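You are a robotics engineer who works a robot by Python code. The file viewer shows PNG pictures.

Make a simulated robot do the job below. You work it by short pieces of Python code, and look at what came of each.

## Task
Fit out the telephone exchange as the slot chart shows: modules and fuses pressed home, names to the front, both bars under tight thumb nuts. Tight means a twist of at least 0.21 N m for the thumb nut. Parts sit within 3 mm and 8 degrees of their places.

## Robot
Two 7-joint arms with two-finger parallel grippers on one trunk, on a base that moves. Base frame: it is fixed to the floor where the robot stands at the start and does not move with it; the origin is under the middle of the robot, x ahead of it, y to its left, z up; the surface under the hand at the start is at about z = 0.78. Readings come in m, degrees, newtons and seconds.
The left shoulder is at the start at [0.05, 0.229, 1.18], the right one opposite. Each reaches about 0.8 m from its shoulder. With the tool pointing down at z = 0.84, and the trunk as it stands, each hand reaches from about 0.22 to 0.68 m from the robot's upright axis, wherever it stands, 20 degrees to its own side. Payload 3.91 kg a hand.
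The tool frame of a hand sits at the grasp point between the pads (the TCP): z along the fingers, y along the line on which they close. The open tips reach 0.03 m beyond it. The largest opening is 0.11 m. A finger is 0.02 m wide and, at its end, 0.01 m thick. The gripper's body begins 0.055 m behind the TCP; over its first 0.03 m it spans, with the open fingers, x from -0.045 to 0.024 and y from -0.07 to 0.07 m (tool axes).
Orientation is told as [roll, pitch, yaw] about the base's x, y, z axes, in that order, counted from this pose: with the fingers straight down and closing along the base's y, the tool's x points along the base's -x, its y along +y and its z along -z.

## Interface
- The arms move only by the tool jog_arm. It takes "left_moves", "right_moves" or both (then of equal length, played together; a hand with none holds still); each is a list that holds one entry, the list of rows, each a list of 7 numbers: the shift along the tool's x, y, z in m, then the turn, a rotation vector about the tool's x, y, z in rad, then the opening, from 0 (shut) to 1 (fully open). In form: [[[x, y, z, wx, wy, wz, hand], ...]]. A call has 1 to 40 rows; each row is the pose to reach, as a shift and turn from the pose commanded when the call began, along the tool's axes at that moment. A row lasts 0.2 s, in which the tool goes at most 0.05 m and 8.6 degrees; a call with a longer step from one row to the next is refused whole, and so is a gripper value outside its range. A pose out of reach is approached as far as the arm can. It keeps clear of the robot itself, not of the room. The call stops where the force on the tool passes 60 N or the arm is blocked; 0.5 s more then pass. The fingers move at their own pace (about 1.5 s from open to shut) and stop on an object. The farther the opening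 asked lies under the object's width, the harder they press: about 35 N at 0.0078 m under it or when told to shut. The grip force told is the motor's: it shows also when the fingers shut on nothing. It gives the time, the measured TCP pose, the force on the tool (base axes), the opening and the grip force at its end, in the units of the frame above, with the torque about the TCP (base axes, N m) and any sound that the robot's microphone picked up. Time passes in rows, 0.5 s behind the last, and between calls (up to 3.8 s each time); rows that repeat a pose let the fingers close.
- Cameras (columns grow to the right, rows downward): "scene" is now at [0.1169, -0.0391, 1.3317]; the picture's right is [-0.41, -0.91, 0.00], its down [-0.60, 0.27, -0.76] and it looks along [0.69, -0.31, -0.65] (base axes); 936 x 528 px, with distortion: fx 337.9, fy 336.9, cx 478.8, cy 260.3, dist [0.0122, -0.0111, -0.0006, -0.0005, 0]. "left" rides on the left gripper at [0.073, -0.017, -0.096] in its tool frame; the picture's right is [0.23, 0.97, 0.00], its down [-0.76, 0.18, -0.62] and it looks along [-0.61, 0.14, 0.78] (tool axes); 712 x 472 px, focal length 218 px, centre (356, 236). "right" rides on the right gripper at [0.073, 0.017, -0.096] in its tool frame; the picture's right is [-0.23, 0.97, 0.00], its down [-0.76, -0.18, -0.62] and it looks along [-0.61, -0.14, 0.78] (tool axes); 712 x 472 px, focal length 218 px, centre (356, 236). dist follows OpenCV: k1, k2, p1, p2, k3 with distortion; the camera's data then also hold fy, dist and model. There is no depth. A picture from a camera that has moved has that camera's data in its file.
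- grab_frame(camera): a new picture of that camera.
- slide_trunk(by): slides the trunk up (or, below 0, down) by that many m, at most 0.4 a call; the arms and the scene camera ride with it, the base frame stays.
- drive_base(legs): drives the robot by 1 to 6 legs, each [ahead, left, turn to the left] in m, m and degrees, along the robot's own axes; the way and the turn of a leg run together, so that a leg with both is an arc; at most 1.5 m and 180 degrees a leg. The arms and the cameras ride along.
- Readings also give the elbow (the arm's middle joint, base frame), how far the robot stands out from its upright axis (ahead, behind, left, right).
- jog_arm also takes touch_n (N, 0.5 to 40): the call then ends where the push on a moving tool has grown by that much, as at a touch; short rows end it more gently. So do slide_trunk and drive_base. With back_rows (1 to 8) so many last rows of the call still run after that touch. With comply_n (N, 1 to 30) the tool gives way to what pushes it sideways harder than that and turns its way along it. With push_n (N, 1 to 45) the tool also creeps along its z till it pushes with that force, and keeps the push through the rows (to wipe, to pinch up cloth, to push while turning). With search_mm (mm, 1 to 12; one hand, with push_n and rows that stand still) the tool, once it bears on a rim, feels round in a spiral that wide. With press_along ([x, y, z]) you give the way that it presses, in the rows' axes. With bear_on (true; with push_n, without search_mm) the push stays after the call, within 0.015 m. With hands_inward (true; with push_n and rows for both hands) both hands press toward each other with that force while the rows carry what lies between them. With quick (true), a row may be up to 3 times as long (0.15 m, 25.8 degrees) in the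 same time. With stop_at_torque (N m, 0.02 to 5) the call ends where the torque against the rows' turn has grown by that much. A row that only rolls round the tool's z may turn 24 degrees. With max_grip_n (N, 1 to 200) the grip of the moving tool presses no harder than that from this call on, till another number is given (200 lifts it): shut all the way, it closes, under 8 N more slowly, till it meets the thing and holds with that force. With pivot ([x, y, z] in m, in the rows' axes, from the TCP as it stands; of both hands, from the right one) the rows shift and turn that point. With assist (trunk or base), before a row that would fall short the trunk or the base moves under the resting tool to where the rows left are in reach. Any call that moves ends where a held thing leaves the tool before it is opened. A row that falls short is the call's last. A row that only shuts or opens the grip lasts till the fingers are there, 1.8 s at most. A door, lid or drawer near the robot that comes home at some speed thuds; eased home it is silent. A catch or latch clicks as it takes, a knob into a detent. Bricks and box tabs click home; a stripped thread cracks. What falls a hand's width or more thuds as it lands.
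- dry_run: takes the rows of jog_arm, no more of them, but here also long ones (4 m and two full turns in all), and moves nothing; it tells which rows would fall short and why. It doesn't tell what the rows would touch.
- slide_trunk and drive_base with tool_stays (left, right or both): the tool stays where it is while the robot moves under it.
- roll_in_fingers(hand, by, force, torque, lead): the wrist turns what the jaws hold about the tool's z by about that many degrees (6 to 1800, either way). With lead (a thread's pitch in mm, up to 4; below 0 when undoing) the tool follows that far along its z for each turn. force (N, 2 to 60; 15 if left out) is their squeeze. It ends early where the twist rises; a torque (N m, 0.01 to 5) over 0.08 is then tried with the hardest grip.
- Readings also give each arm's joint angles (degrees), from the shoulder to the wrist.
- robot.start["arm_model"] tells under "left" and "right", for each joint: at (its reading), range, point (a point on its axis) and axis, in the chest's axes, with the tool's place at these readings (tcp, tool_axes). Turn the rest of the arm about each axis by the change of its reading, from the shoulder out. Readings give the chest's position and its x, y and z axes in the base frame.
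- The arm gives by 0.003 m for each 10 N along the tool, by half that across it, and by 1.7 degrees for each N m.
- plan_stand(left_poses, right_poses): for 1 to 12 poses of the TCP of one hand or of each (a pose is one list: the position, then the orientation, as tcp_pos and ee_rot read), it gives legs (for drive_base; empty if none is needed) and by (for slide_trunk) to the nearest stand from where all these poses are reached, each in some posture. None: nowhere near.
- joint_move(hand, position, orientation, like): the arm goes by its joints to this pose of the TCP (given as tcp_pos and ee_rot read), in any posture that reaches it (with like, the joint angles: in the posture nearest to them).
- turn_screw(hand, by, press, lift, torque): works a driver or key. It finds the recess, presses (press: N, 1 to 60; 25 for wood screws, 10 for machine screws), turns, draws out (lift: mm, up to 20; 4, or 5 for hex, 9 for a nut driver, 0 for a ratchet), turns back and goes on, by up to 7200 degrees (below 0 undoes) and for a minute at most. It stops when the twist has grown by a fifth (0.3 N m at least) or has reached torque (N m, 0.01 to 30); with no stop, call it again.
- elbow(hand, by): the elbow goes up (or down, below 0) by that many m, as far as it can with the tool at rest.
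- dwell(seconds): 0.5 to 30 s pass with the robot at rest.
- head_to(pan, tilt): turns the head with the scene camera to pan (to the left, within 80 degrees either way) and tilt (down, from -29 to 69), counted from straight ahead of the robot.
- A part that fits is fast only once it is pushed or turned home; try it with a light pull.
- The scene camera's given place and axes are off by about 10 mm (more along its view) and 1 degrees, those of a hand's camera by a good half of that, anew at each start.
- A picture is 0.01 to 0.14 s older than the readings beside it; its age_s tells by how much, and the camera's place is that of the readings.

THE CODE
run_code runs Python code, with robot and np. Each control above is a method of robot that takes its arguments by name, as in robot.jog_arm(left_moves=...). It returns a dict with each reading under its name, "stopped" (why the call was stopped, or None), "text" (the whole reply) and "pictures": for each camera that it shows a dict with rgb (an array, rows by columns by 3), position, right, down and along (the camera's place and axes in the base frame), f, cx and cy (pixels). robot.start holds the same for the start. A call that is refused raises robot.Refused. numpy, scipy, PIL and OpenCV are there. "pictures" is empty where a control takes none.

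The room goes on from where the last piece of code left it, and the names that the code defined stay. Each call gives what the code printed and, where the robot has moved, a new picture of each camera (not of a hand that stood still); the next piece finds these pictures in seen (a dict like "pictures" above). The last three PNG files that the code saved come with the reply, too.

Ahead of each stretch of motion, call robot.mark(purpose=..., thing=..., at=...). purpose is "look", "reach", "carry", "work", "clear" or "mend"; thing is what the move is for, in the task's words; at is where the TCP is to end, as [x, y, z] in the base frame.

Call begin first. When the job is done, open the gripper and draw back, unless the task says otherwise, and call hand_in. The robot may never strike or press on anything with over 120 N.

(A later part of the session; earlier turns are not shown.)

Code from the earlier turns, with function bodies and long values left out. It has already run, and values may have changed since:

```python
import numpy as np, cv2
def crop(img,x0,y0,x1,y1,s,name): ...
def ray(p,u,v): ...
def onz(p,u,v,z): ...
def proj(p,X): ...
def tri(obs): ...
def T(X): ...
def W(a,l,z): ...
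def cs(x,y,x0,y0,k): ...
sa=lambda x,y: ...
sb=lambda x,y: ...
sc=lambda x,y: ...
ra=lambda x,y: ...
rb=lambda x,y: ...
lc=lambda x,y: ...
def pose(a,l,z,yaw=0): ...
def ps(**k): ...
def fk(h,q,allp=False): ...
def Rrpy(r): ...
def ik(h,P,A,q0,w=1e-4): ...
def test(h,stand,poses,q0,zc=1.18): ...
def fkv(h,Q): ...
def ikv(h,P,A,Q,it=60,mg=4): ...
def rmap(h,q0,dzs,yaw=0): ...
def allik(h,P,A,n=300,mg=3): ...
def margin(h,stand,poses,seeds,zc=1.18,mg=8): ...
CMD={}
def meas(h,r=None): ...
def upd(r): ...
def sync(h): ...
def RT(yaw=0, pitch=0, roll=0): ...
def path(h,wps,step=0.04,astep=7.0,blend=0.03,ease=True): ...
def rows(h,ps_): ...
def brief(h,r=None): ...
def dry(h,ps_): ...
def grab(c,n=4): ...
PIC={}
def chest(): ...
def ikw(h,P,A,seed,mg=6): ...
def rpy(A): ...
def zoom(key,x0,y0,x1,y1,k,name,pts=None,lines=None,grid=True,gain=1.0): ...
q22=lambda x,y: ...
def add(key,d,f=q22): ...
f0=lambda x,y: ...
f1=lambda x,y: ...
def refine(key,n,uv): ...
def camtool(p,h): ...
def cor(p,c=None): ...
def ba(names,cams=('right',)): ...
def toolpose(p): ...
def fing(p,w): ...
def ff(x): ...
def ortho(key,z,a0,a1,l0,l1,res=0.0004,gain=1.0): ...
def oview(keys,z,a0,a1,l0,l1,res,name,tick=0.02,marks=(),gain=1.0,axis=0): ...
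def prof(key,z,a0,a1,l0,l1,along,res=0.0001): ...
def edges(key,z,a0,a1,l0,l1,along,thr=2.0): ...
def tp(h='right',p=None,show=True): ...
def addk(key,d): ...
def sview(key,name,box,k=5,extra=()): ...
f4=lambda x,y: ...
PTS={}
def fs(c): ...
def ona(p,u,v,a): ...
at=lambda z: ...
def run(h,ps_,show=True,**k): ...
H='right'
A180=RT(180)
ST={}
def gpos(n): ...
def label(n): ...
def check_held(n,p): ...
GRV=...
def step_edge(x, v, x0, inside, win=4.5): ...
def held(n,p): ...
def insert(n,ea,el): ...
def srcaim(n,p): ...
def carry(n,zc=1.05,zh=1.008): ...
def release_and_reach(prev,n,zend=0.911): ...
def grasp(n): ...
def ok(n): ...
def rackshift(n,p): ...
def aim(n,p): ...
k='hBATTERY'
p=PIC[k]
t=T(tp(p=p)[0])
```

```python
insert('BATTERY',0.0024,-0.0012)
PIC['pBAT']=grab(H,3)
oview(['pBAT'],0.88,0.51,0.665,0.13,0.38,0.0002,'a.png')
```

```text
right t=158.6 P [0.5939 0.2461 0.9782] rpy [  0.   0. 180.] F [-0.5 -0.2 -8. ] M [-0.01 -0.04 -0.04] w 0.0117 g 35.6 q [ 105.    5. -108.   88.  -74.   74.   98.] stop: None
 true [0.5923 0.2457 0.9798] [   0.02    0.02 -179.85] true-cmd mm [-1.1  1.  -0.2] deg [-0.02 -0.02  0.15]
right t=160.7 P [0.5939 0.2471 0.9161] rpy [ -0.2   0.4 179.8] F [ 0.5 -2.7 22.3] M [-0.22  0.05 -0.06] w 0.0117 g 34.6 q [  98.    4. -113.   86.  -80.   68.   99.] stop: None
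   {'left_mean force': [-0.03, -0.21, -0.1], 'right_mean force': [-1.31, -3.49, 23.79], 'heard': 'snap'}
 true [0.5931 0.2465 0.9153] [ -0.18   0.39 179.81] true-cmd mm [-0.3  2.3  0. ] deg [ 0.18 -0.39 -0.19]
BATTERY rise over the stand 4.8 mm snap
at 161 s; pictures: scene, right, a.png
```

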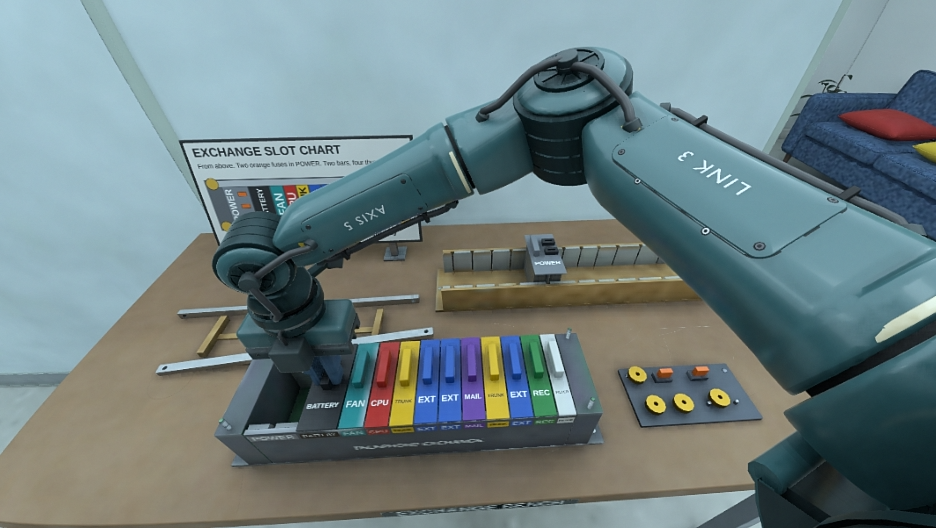

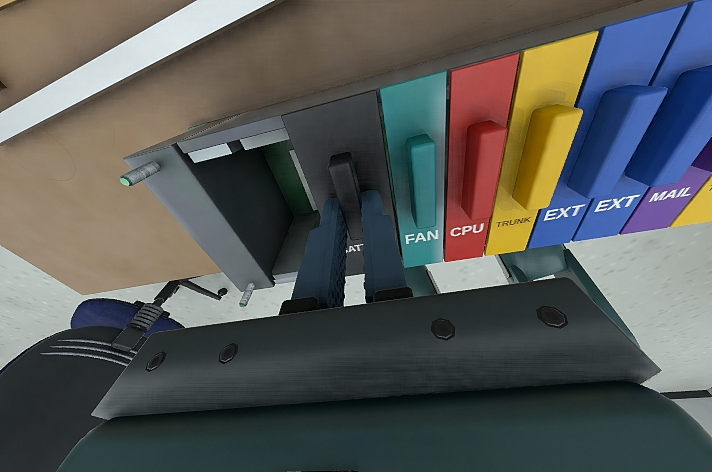

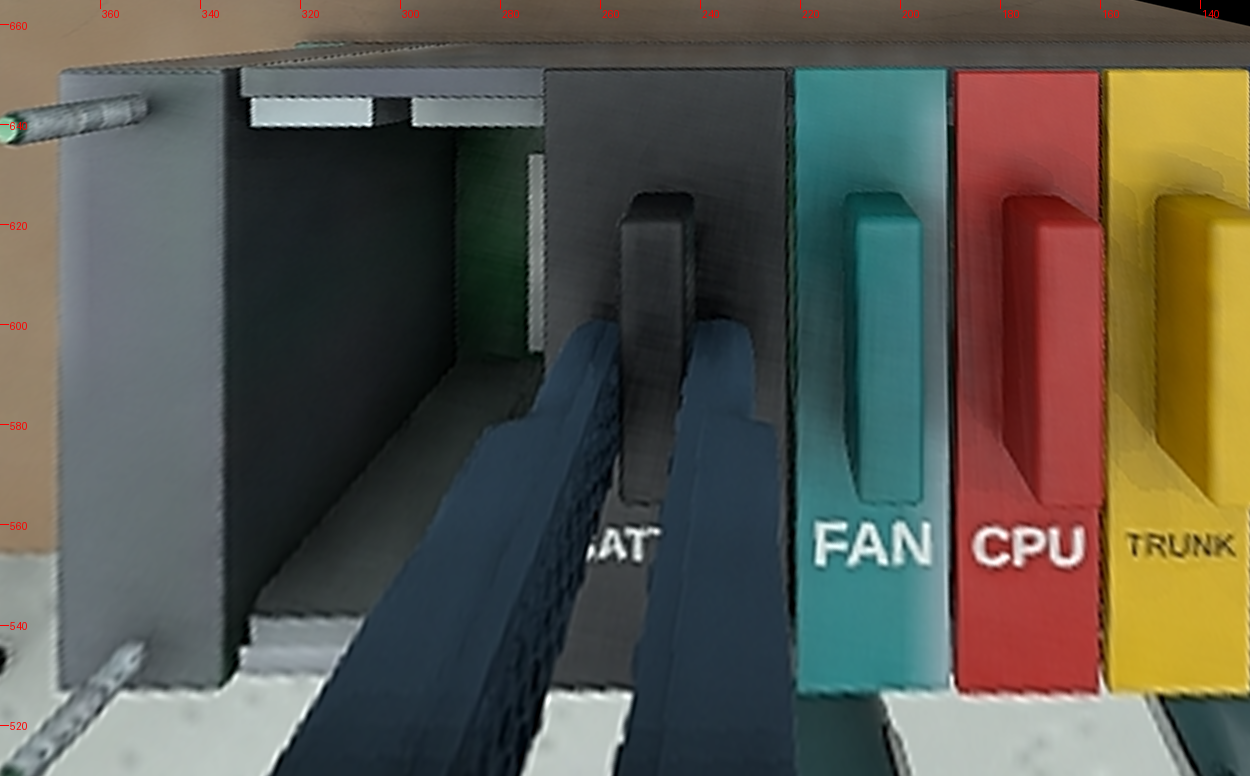

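```python
OPEN=0.018/0.11
CMD[H][0][2]-=0.003
release_and_reach('BATTERY','POWER',zend=0.933)
PIC['gP']=grab(H,3);srcaim('POWER',PIC['gP'])
for z in(0.888,0.893):
    print(z,edges('gP',z,0.866,0.872,-0.14,-0.06,'l',2),edges('gP',z,0.885,0.887,-0.14,-0.06,'l',2)[0])
oview(['gP','r10','r4'],0.888,0.82,0.92,-0.145,-0.06,0.00017,'a.png',tick=0.01,axis=1,gain=1.3)
```

```text
{'left_mean force': [0.16, 0.13, -0.45], 'right_mean force': [-0.35, 0.25, -2.81]}
right t=165.6 P [ 0.8537 -0.0854  0.9305] rpy [ -0.1  -0.1 179.9] F [-0.5  1.1  0.7] M [-0.   -0.02  0.03] w 0.0168 g 0.1 q [  99.   45. -116.   67.  -76.   74.   39.] stop: None
 true [ 0.8523 -0.0859  0.9312] [ -0.09   0.01 179.85] true-cmd mm [-2.7 -0.7 -1.8] deg [ 0.09 -0.01 -0.15]
 source plate back 913.0 centre -103.6 (-103.0) width 59.5 -> move a 1.2 l 0.1
0.888 (array([ -76.2,  -79.6,  -90.7, -130.8]), array([2.6, 2.2, 4.7, 6.3])) [ -76.2  -79.8  -90.6 -104.2 -128.9 -130.4]
0.893 (array([ -91.1, -129.8]), array([5.3, 6.8])) [ -77.2  -80.7  -91.1  -92.9 -104.  -127.9 -129.3]
at 166 s; pictures: scene, right, a.png
```

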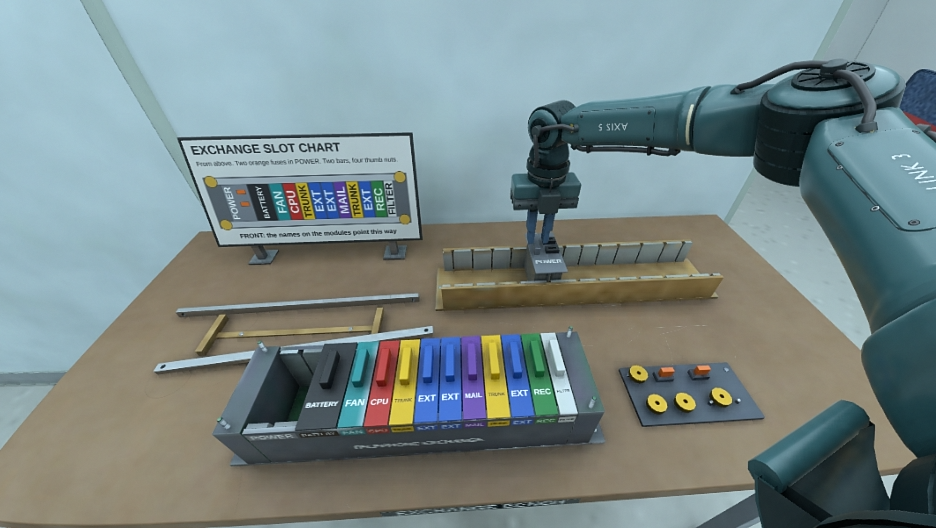

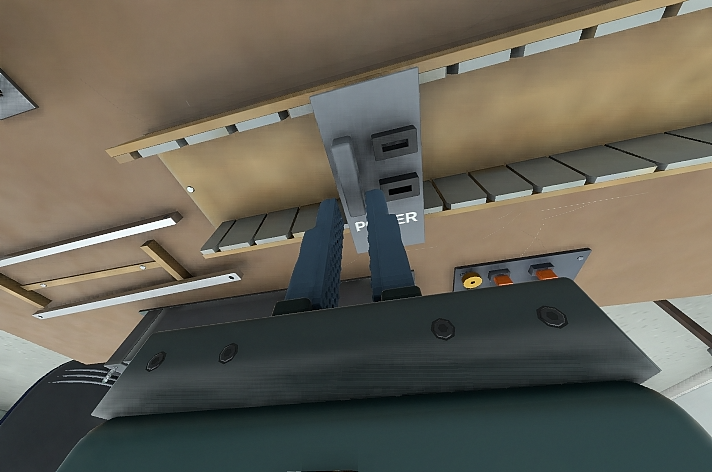

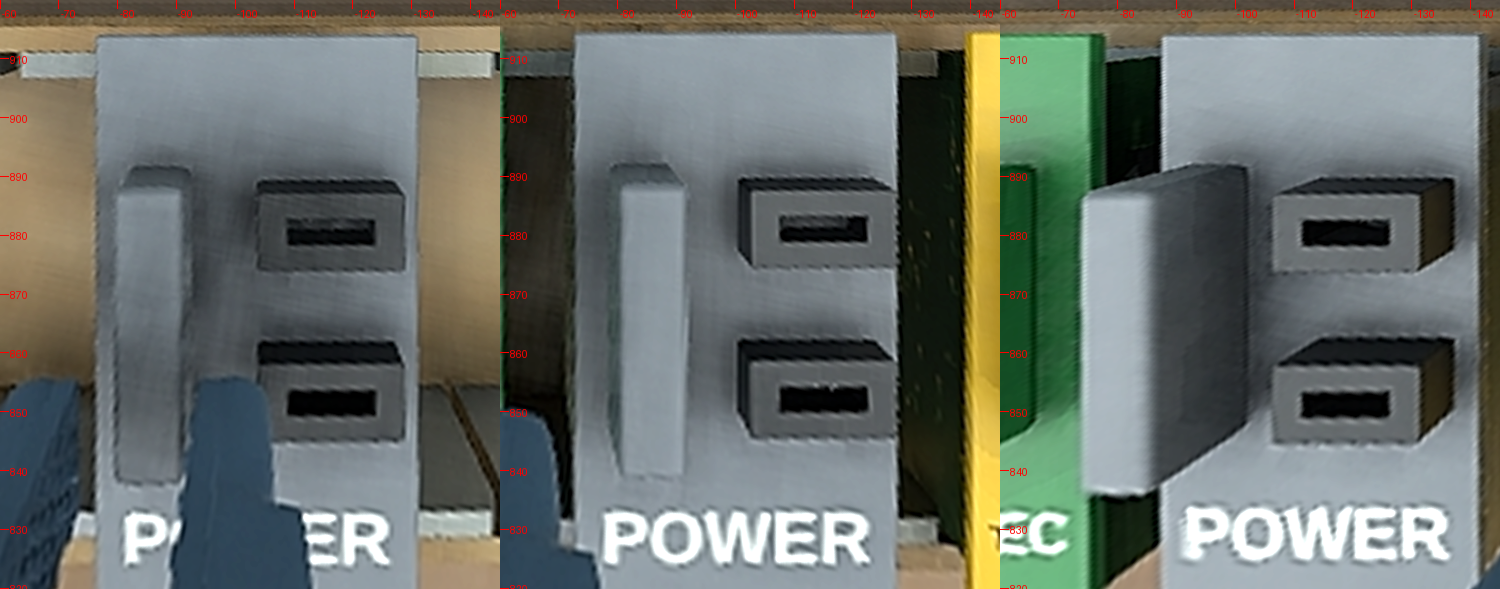

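```python
Pc=CMD[H][0]+W(0.0008,0.0003,0);dz=CMD[H][0][2]-0.9312;at=lambda z:np.r_[Pc[:2],z+dz]
robot.mark(purpose='reach',thing='POWER module',at=list(map(float,gpos('POWER'))))
g1=0.013/0.11
r=run(H,[(at(0.925),A180,OPEN),(at(0.920),A180,OPEN),(at(0.920),A180,g1),(at(0.915),A180,g1),(at(0.9088),A180,g1)],touch_n=8);tp()
PIC['gP2']=grab(H,3);srcaim('POWER',PIC['gP2'])
zoom('gP2',290,110,450,270,6,'a.png',gain=1.4)
```

```text
right t=167.4 P [ 0.8558 -0.0849  0.9083] rpy [ -0.2  -0.1 179.8] F [-0.4 -0.3 -0.8] M [-0.03  0.01  0.01] w 0.0127 g 0.2 q [  96.   44. -116.   66.  -76.   72.   38.] stop: None
 true [ 0.8529 -0.0826  0.9095] [ -0.13  -0.12 179.78] true-cmd mm [-2.9  2.3 -1.1] deg [ 0.13  0.12 -0.22]
 source plate back 912.7 centre -100.9 (-103.0) width 59.2 -> move a 0.3 l -0.5
at 167 s; pictures: scene, right, a.png
```

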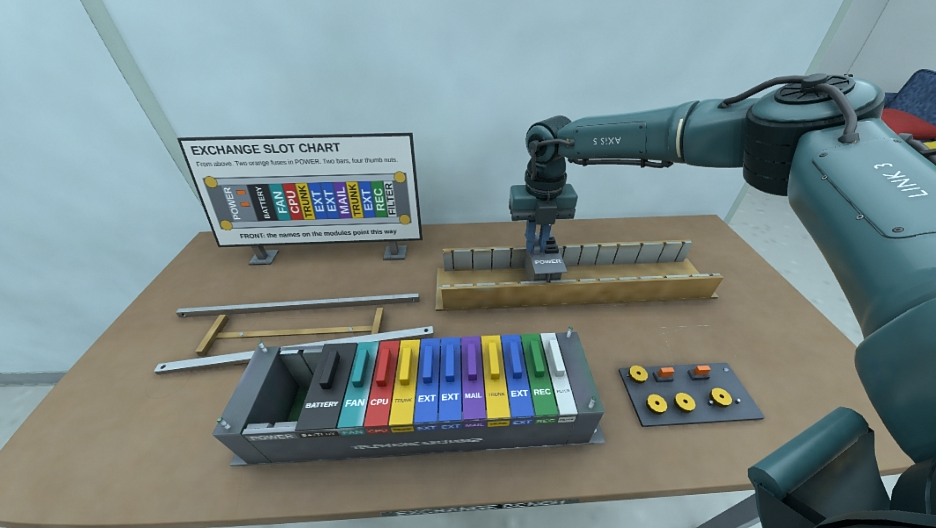

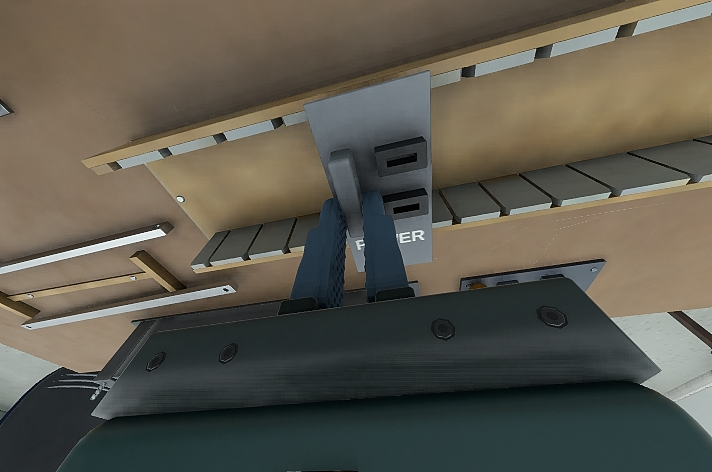

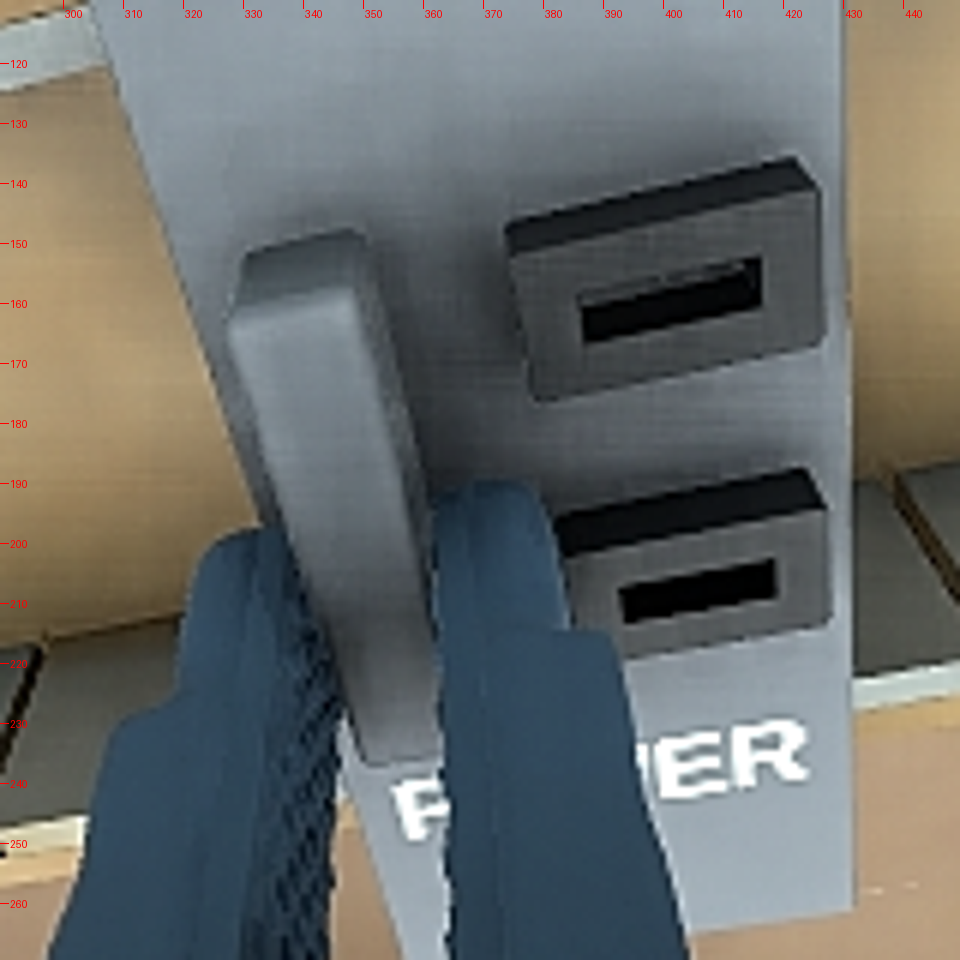

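```python
n='POWER';Pc=CMD[H][0]+W(0,-0.0003,-0.0015)
r=run(H,[(Pc,A180,g1),(Pc,A180,0.0),(Pc,A180,0.0)]);Pt_,At_=tp();ST[n]=dict(g=T(Pt_),A=At_)
assert 0.009<r['right_width']<0.013
PIC['gP3']=grab(H,3)
_aim=aim;aim=lambda n,p:None
carry(n,zh=1.012);aim=_aim
k='hPOWER';p=PIC[k];t=T(tp(p=p)[0])
for dz in(0.031,0.034):
    z=t[2]-dz
    print(dz,edges(k,z,t[0]+0.047,t[0]+0.054,t[1]-0.06,t[1]+0.025,'l',2.5),edges(k,z,t[0]+0.045,t[0]+0.075,t[1]-0.03,t[1]+0.006,'a',2))
print(edges(k,0.8768,0.642,0.6445,0.26,0.38,'l',2))
print(edges(k,0.8768,0.632,0.66,0.28,0.295,'a',2))
zoom(k,220,40,480,290,5,'a.png',gain=1.4)
PIC['sP']=grab('scene',4);zoom('sP',190,300,350,470,6,'b.png',gain=1.5)
```

```text
right t=168.3 P [ 0.855  -0.0837  0.9075] rpy [  0.1   0.  179.8] F [-0.4 -0.9  1.9] M [-0.15 -0.03 -0.05] w 0.012 g 34.7 q [  96.   44. -116.   65.  -76.   72.   39.] stop: None
   {'left_mean force': [-0.18, 0.3, 0.09], 'right_mean force': [-0.44, -0.39, 2.55]}
 true [ 0.8532 -0.0853  0.9085] [  0.25  -0.04 179.74] true-cmd mm [-2.6 -0.1 -0.6] deg [-0.25  0.04 -0.26]
right t=172.3 P [0.5907 0.322  1.009 ] rpy [ -0.4  -0.2 179.8] F [ 0.1  1.4 -7.8] M [ 0.11 -0.03  0.04] w 0.012 g 35.3 q [ 106.   -9. -106.   67.  -68.   79.   92.] stop: None
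 true [0.5901 0.3221 1.0088] [ -0.35  -0.06 179.8 ] true-cmd mm [-0.9  2.4 -3.2] deg [ 0.35  0.06 -0.2 ]
 true [0.5901 0.3221 1.0088] [ -0.35  -0.06 179.8 ] true-cmd mm [-0.9  2.4 -3.2] deg [ 0.35  0.06 -0.2 ]
0.031 (array([338.5, 333.9, 275.4, 273.1]), array([ 2.9,  4.4, 17.5,  4.4])) (array([657.1, 652.6, 650.1]), array([2.9, 3.9, 5.1]))
0.034 (array([339.4, 334.7, 274.6, 272.3]), array([ 3. ,  4.4, 17.1,  3.8])) (array([657. , 652.3, 649.8]), array([3. , 4.1, 5.1]))
(array([368.6, 367.4, 358.7, 355.7, 354.3, 352.6, 350.4, 349. , 335.2, 332.8, 331.2, 307.9, 306.6, 305.3, 304. , 301.8, 300.4, 298.7, 271. , 269.6]), array([ 2.3,  3.3,  4.5,  6. ,  7.6,  5. ,  7.6,  2.1,  7.3,  6. , 18.3,  2.3, 16.5,  3.9,  7.7,  5.6,  2.2,  8.7,  7.4,  4. ]))
(array([653.8, 651.4, 645.4, 640.9]), array([2.6, 3.1, 4.8, 5.6]))
at 172 s; pictures: scene, right, a.png, b.png
```

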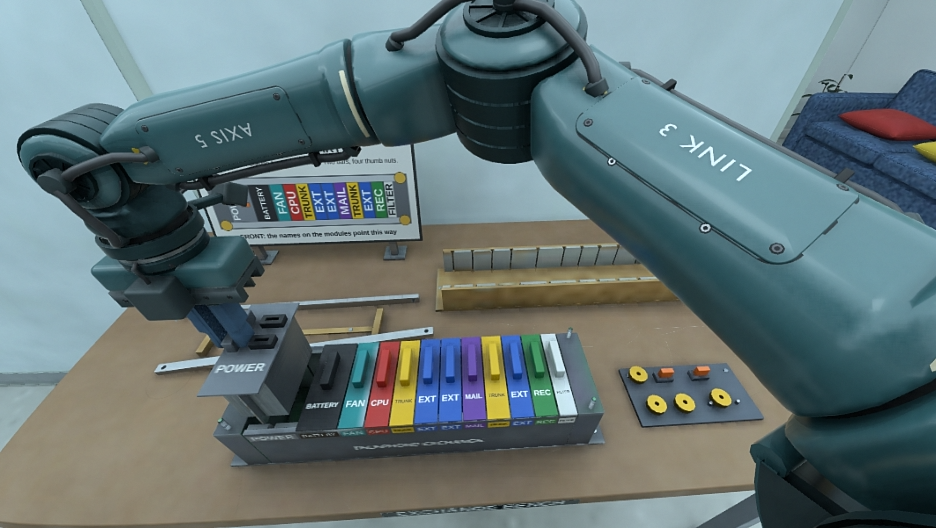

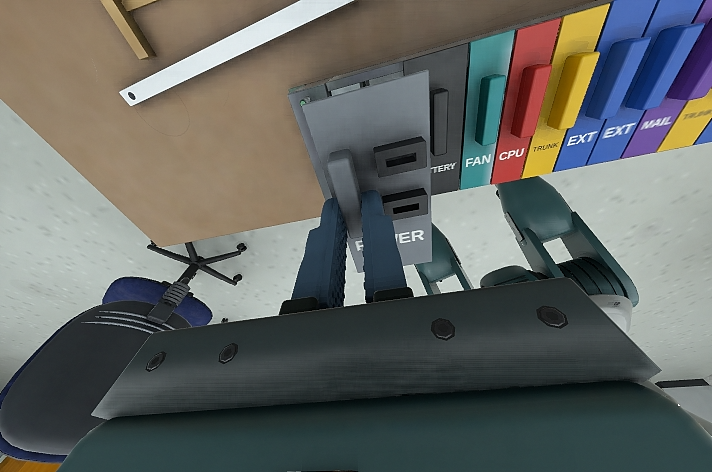

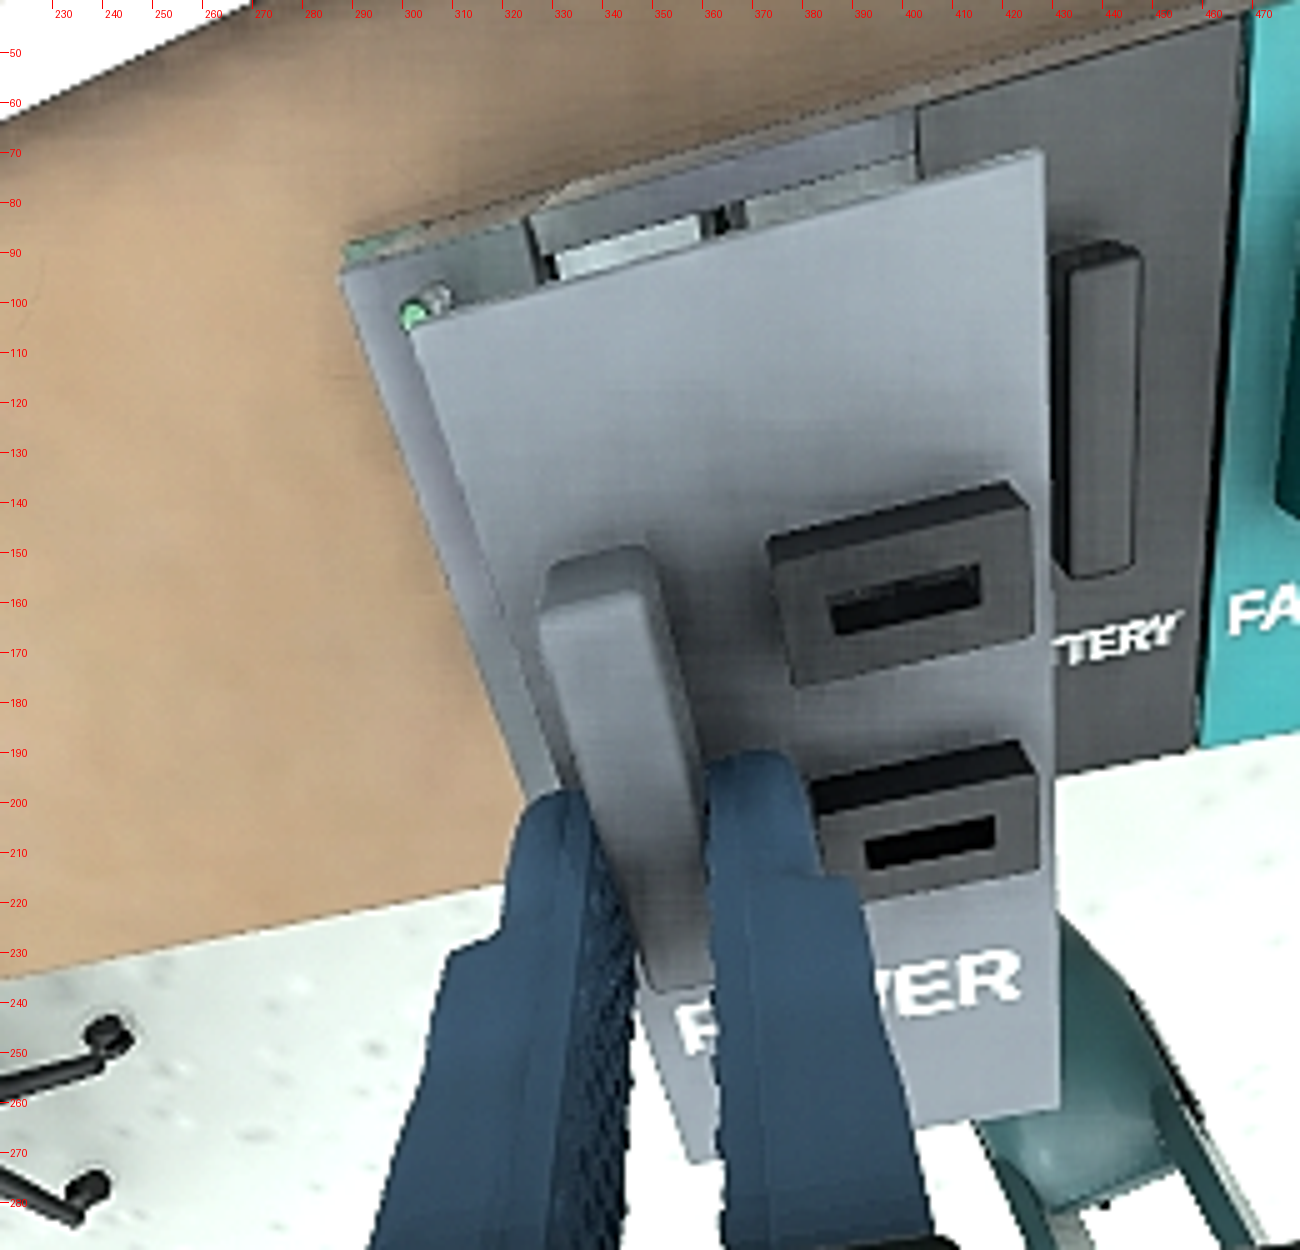

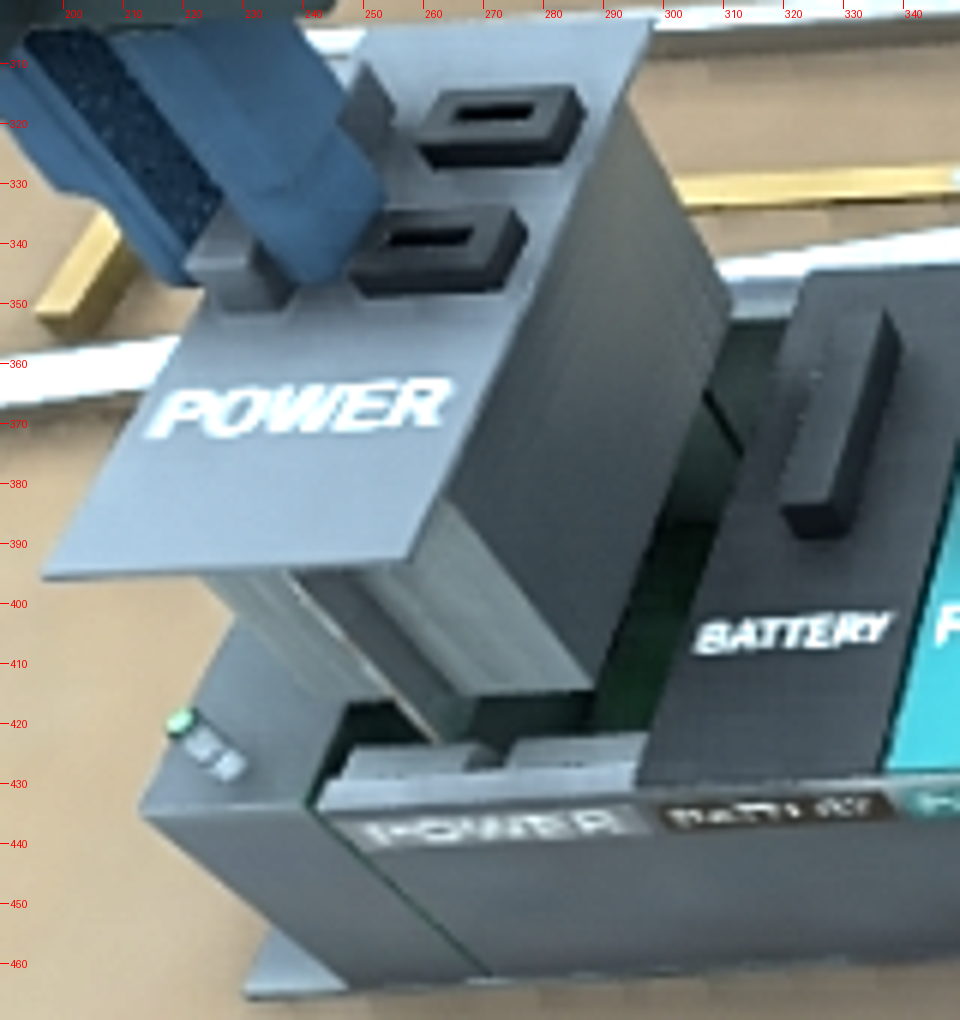

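```python
p=PIC['sP'];af=0.5305
top=T(ona(p,*cs(285,570,190,300,6),af));bot=T(ona(p,*cs(437,741,190,300,6),af));gm=T(ona(p,*cs(484,765,190,300,6),af))
v1=T(ona(p,*cs(310,806,190,300,6),0.5243));v2=T(ona(p,*cs(490,976,190,300,6),0.5243))
print(top,bot,gm,'card lean',np.degrees((bot[1]-top[1])/(top[2]-bot[2])),'rack edge lean',np.degrees((v2[1]-v1[1])/(v1[2]-v2[2])))
insert('POWER',0.0016,-0.0027)
PIC['pPOW']=grab(H,3)
oview(['pPOW'],0.88,0.51,0.665,0.13,0.38,0.0002,'a.png')
```

```text
[0.5305 0.306  0.9548] [0.5305 0.3068 0.8875] [0.5305 0.3021 0.8761] card lean 0.6438969829142736 rack edge lean -0.12674701416325196
right t=174.1 P [0.5918 0.319  0.9781] rpy [ -0.1  -0.1 179.9] F [ 0.1  0.3 -8.3] M [ 0.17 -0.02 -0.02] w 0.012 g 35.6 q [ 103.   -9. -108.   68.  -70.   76.   92.] stop: None
 true [0.5904 0.3189 0.9792] [ -0.03  -0.11 179.85] true-cmd mm [-2.2  1.9 -1.1] deg [ 0.03  0.11 -0.15]
right t=176.2 P [0.5917 0.3202 0.913 ] rpy [ -0.3   0.1 179.7] F [ 0.8  1.7 21.1] M [-0.05  0.11 -0.18] w 0.012 g 35.0 q [  96.  -10. -113.   66.  -74.   71.   93.] stop: None
   {'left_mean force': [-0.05, -0.08, 0.1], 'right_mean force': [-0.22, 0.29, 24.71], 'heard': 'snap'}
 true [0.5921 0.3199 0.9147] [ -0.16   0.15 179.79] true-cmd mm [-0.5  3.4  0. ] deg [ 0.16 -0.15 -0.21]
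POWER rise over the stand 6.2 mm snap
at 176 s; pictures: scene, right, a.png
```

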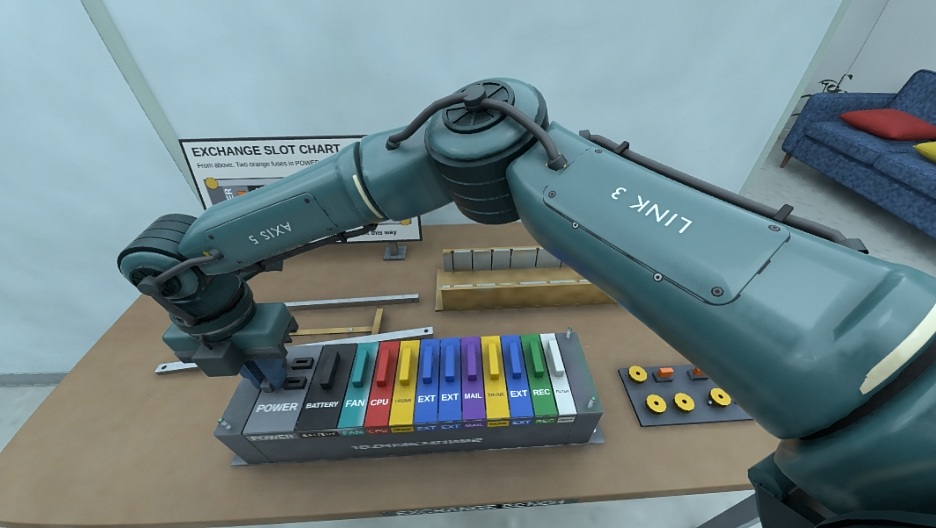

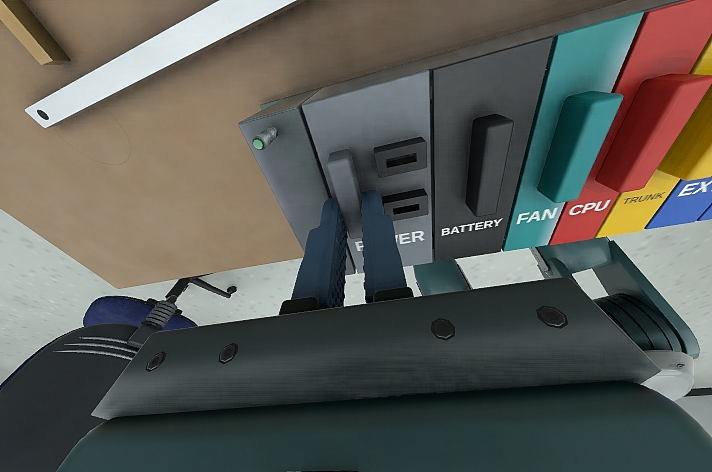

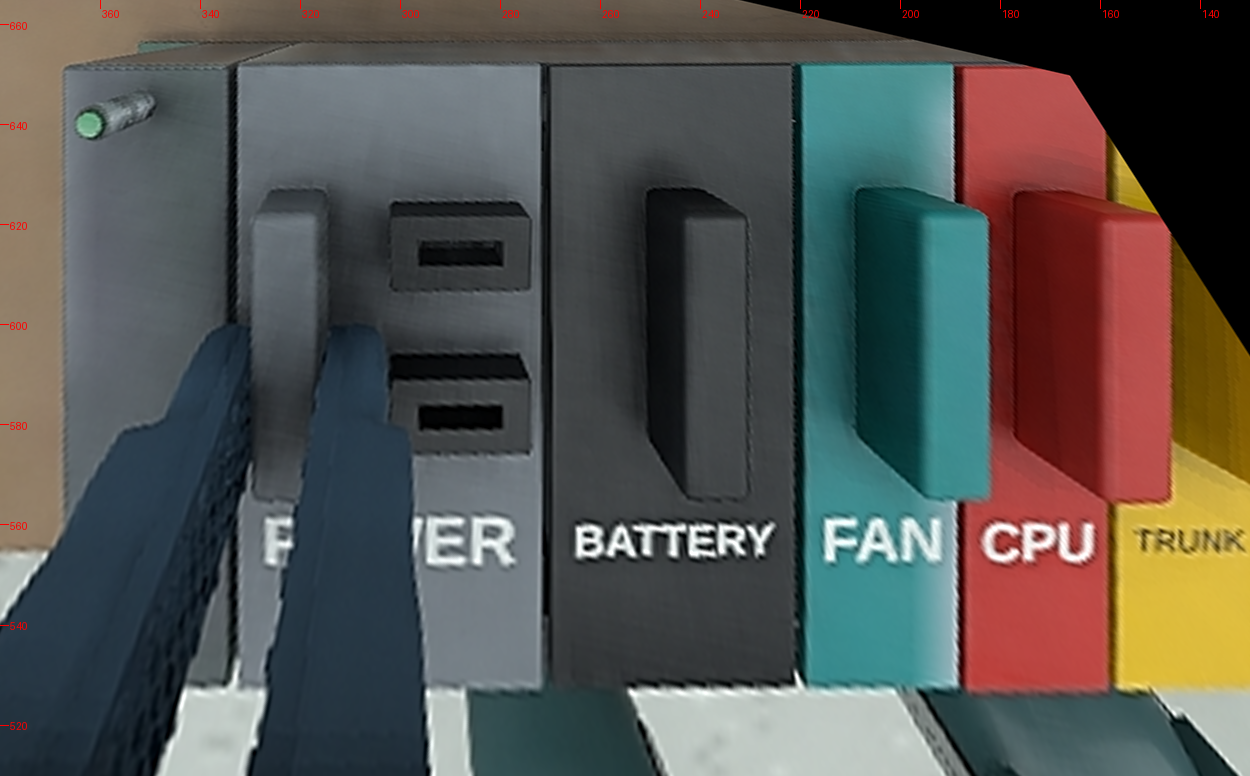

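```python
zoom('r7',490,10,712,130,7,'a.png',gain=1.2)
zoom('gP',450,240,600,300,10,'b.png',gain=1.2)
PIC['sT']=grab('scene',6);zoom('sF',615,355,765,430,10,'c.png',gain=1.2)
```

```text
at 176 s; pictures: a.png, b.png, c.png
```

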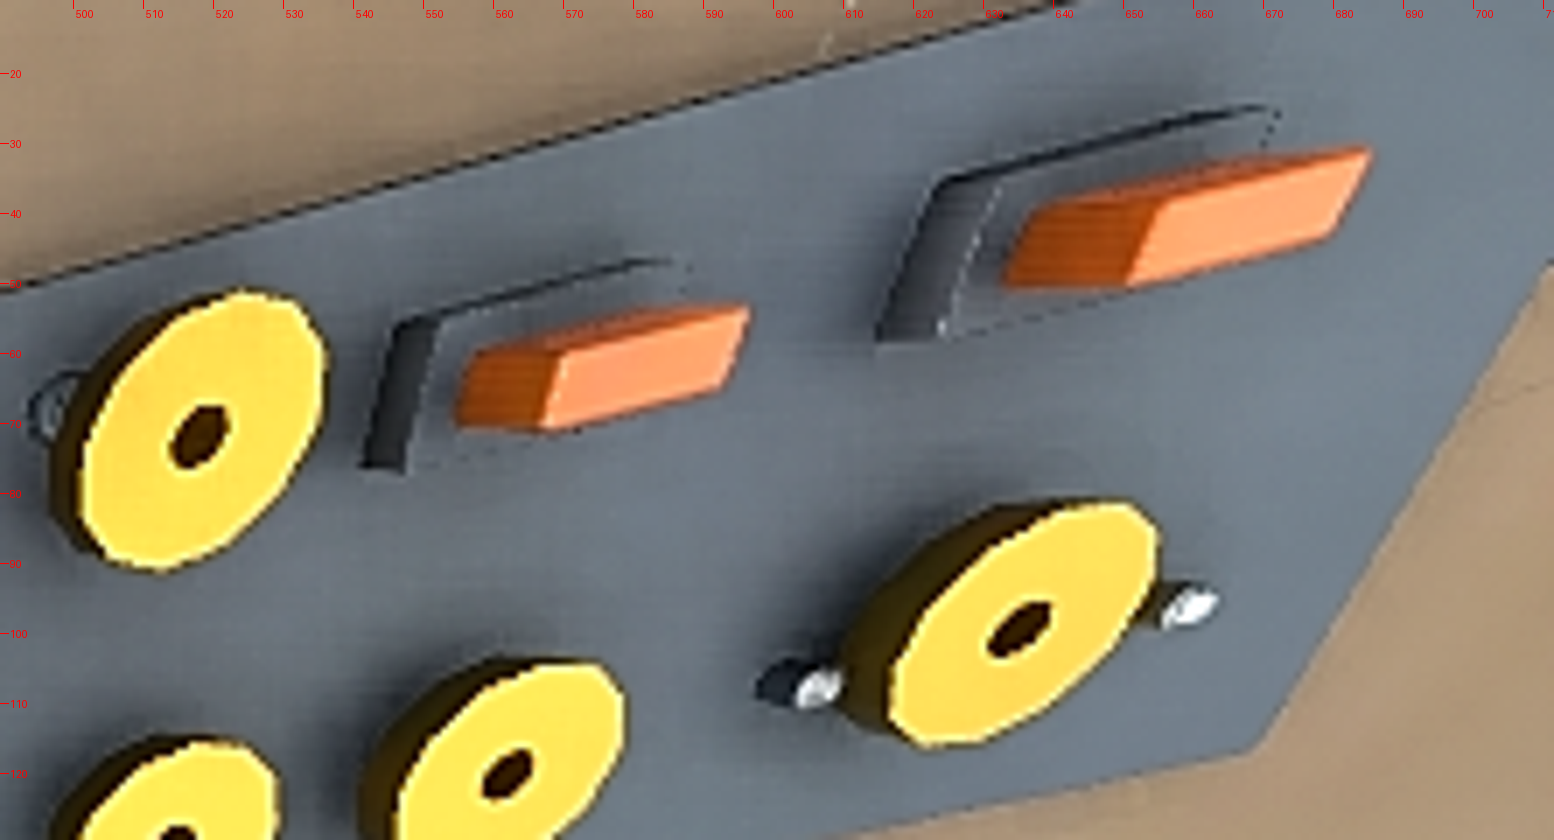

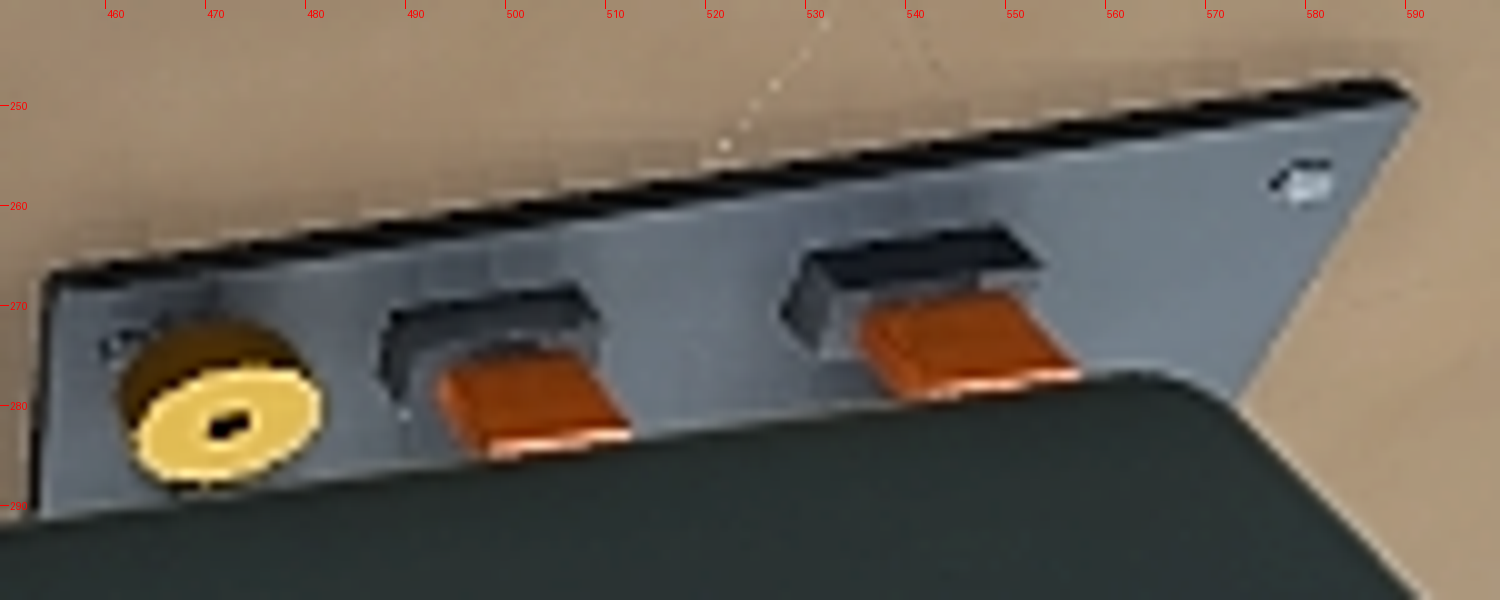

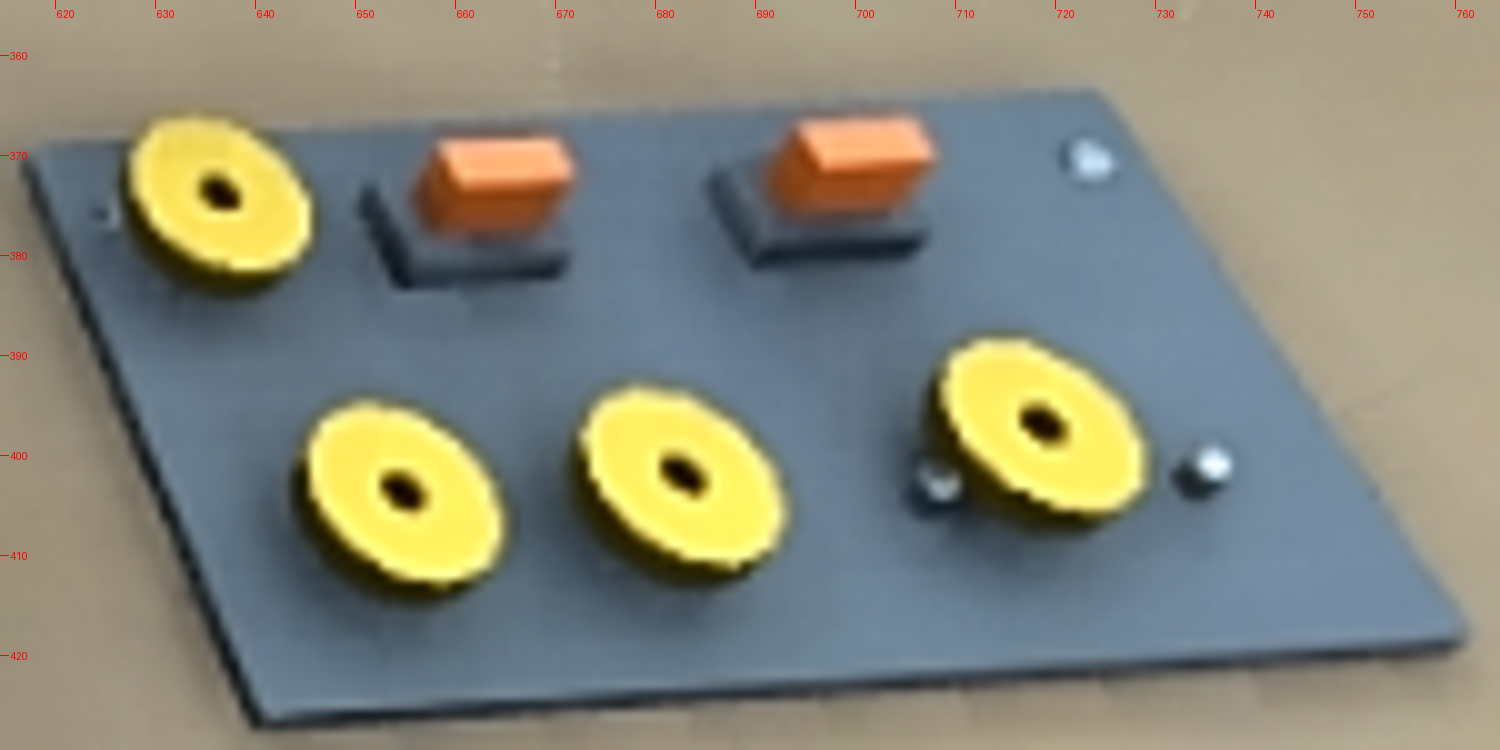

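```python
oview(['r1','r2','r6','r7'],0.808,0.595,0.64,-0.35,-0.19,0.00013,'a.png',tick=0.01)
f7=lambda x,y:cs(x,y,490,10,7)
for z in(0.806,0.808,0.81):
    print(z,[np.round(T(onz(cor(PIC['r7']),*f7(*uv),z))[:2]*1000,1).tolist() for uv in[(560,350),(750,307),(722,388),(545,430),(1162,204),(1371,148),(1330,236),(1127,284)]])
for z in(0.790,0.792,0.794):print(z,[np.round(T(onz(cor(PIC['r7']),*f7(*uv),z))[:2]*1000,1).tolist() for uv in[(478,350),(455,426),(440,318),(405,472)]])
for z in(0.782,0.784):print(z,[np.round(T(onz(cor(PIC['r7']),*f7(*uv),z))[:2]*1000,1).tolist() for uv in[(397,325),(360,466)]])
print({n:T(X) for n,X in PTS.items()})
oview(['pPOW'],0.890,0.57,0.635,0.265,0.315,0.00008,'b.png',tick=0.005,gain=1.8)
```

```text
0.806 [[621.3, -252.2], [620.8, -272.2], [613.1, -272.4], [613.3, -253.3], [620.7, -313.1], [621.0, -332.6], [613.3, -333.2], [613.5, -313.5]]
0.808 [[621.6, -250.8], [621.1, -270.6], [613.5, -270.7], [613.7, -251.9], [621.0, -311.2], [621.3, -330.5], [613.7, -331.1], [613.9, -311.5]]
0.81 [[621.9, -249.3], [621.4, -269.0], [613.9, -269.1], [614.1, -250.4], [621.3, -309.2], [621.7, -328.4], [614.2, -329.0], [614.4, -309.5]]
0.79 [[620.8, -253.8], [613.0, -253.6], [625.3, -248.1], [609.2, -248.8]]
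0.792 [[621.2, -252.4], [613.4, -252.2], [625.6, -246.8], [609.6, -247.5]]
0.794 [[621.5, -251.1], [613.8, -250.8], [625.9, -245.5], [610.0, -246.2]]
0.782 [[624.6, -248.3], [609.6, -248.0]]
0.784 [[624.9, -247.0], [610.0, -246.8]]
{'b_h1R': array([0.7212, 0.1321, 0.808 ]), 'w_rs1': array([0.7512, 0.2769, 0.7872]), 'w_rs2': array([0.7505, 0.4782, 0.7853]), 'b_nA': array([ 0.6209, -0.2182,  0.8003]), 'b_nB': array([ 0.5697, -0.2262,  0.7997]), 'b_nC': array([ 0.5698, -0.27  ,  0.7998]), 'b_nD': array([ 0.5746, -0.3295,  0.8002]), 'w_ts1': array([ 0.6251, -0.3756,  0.7875])}
at 176 s; pictures: a.png, b.png
```

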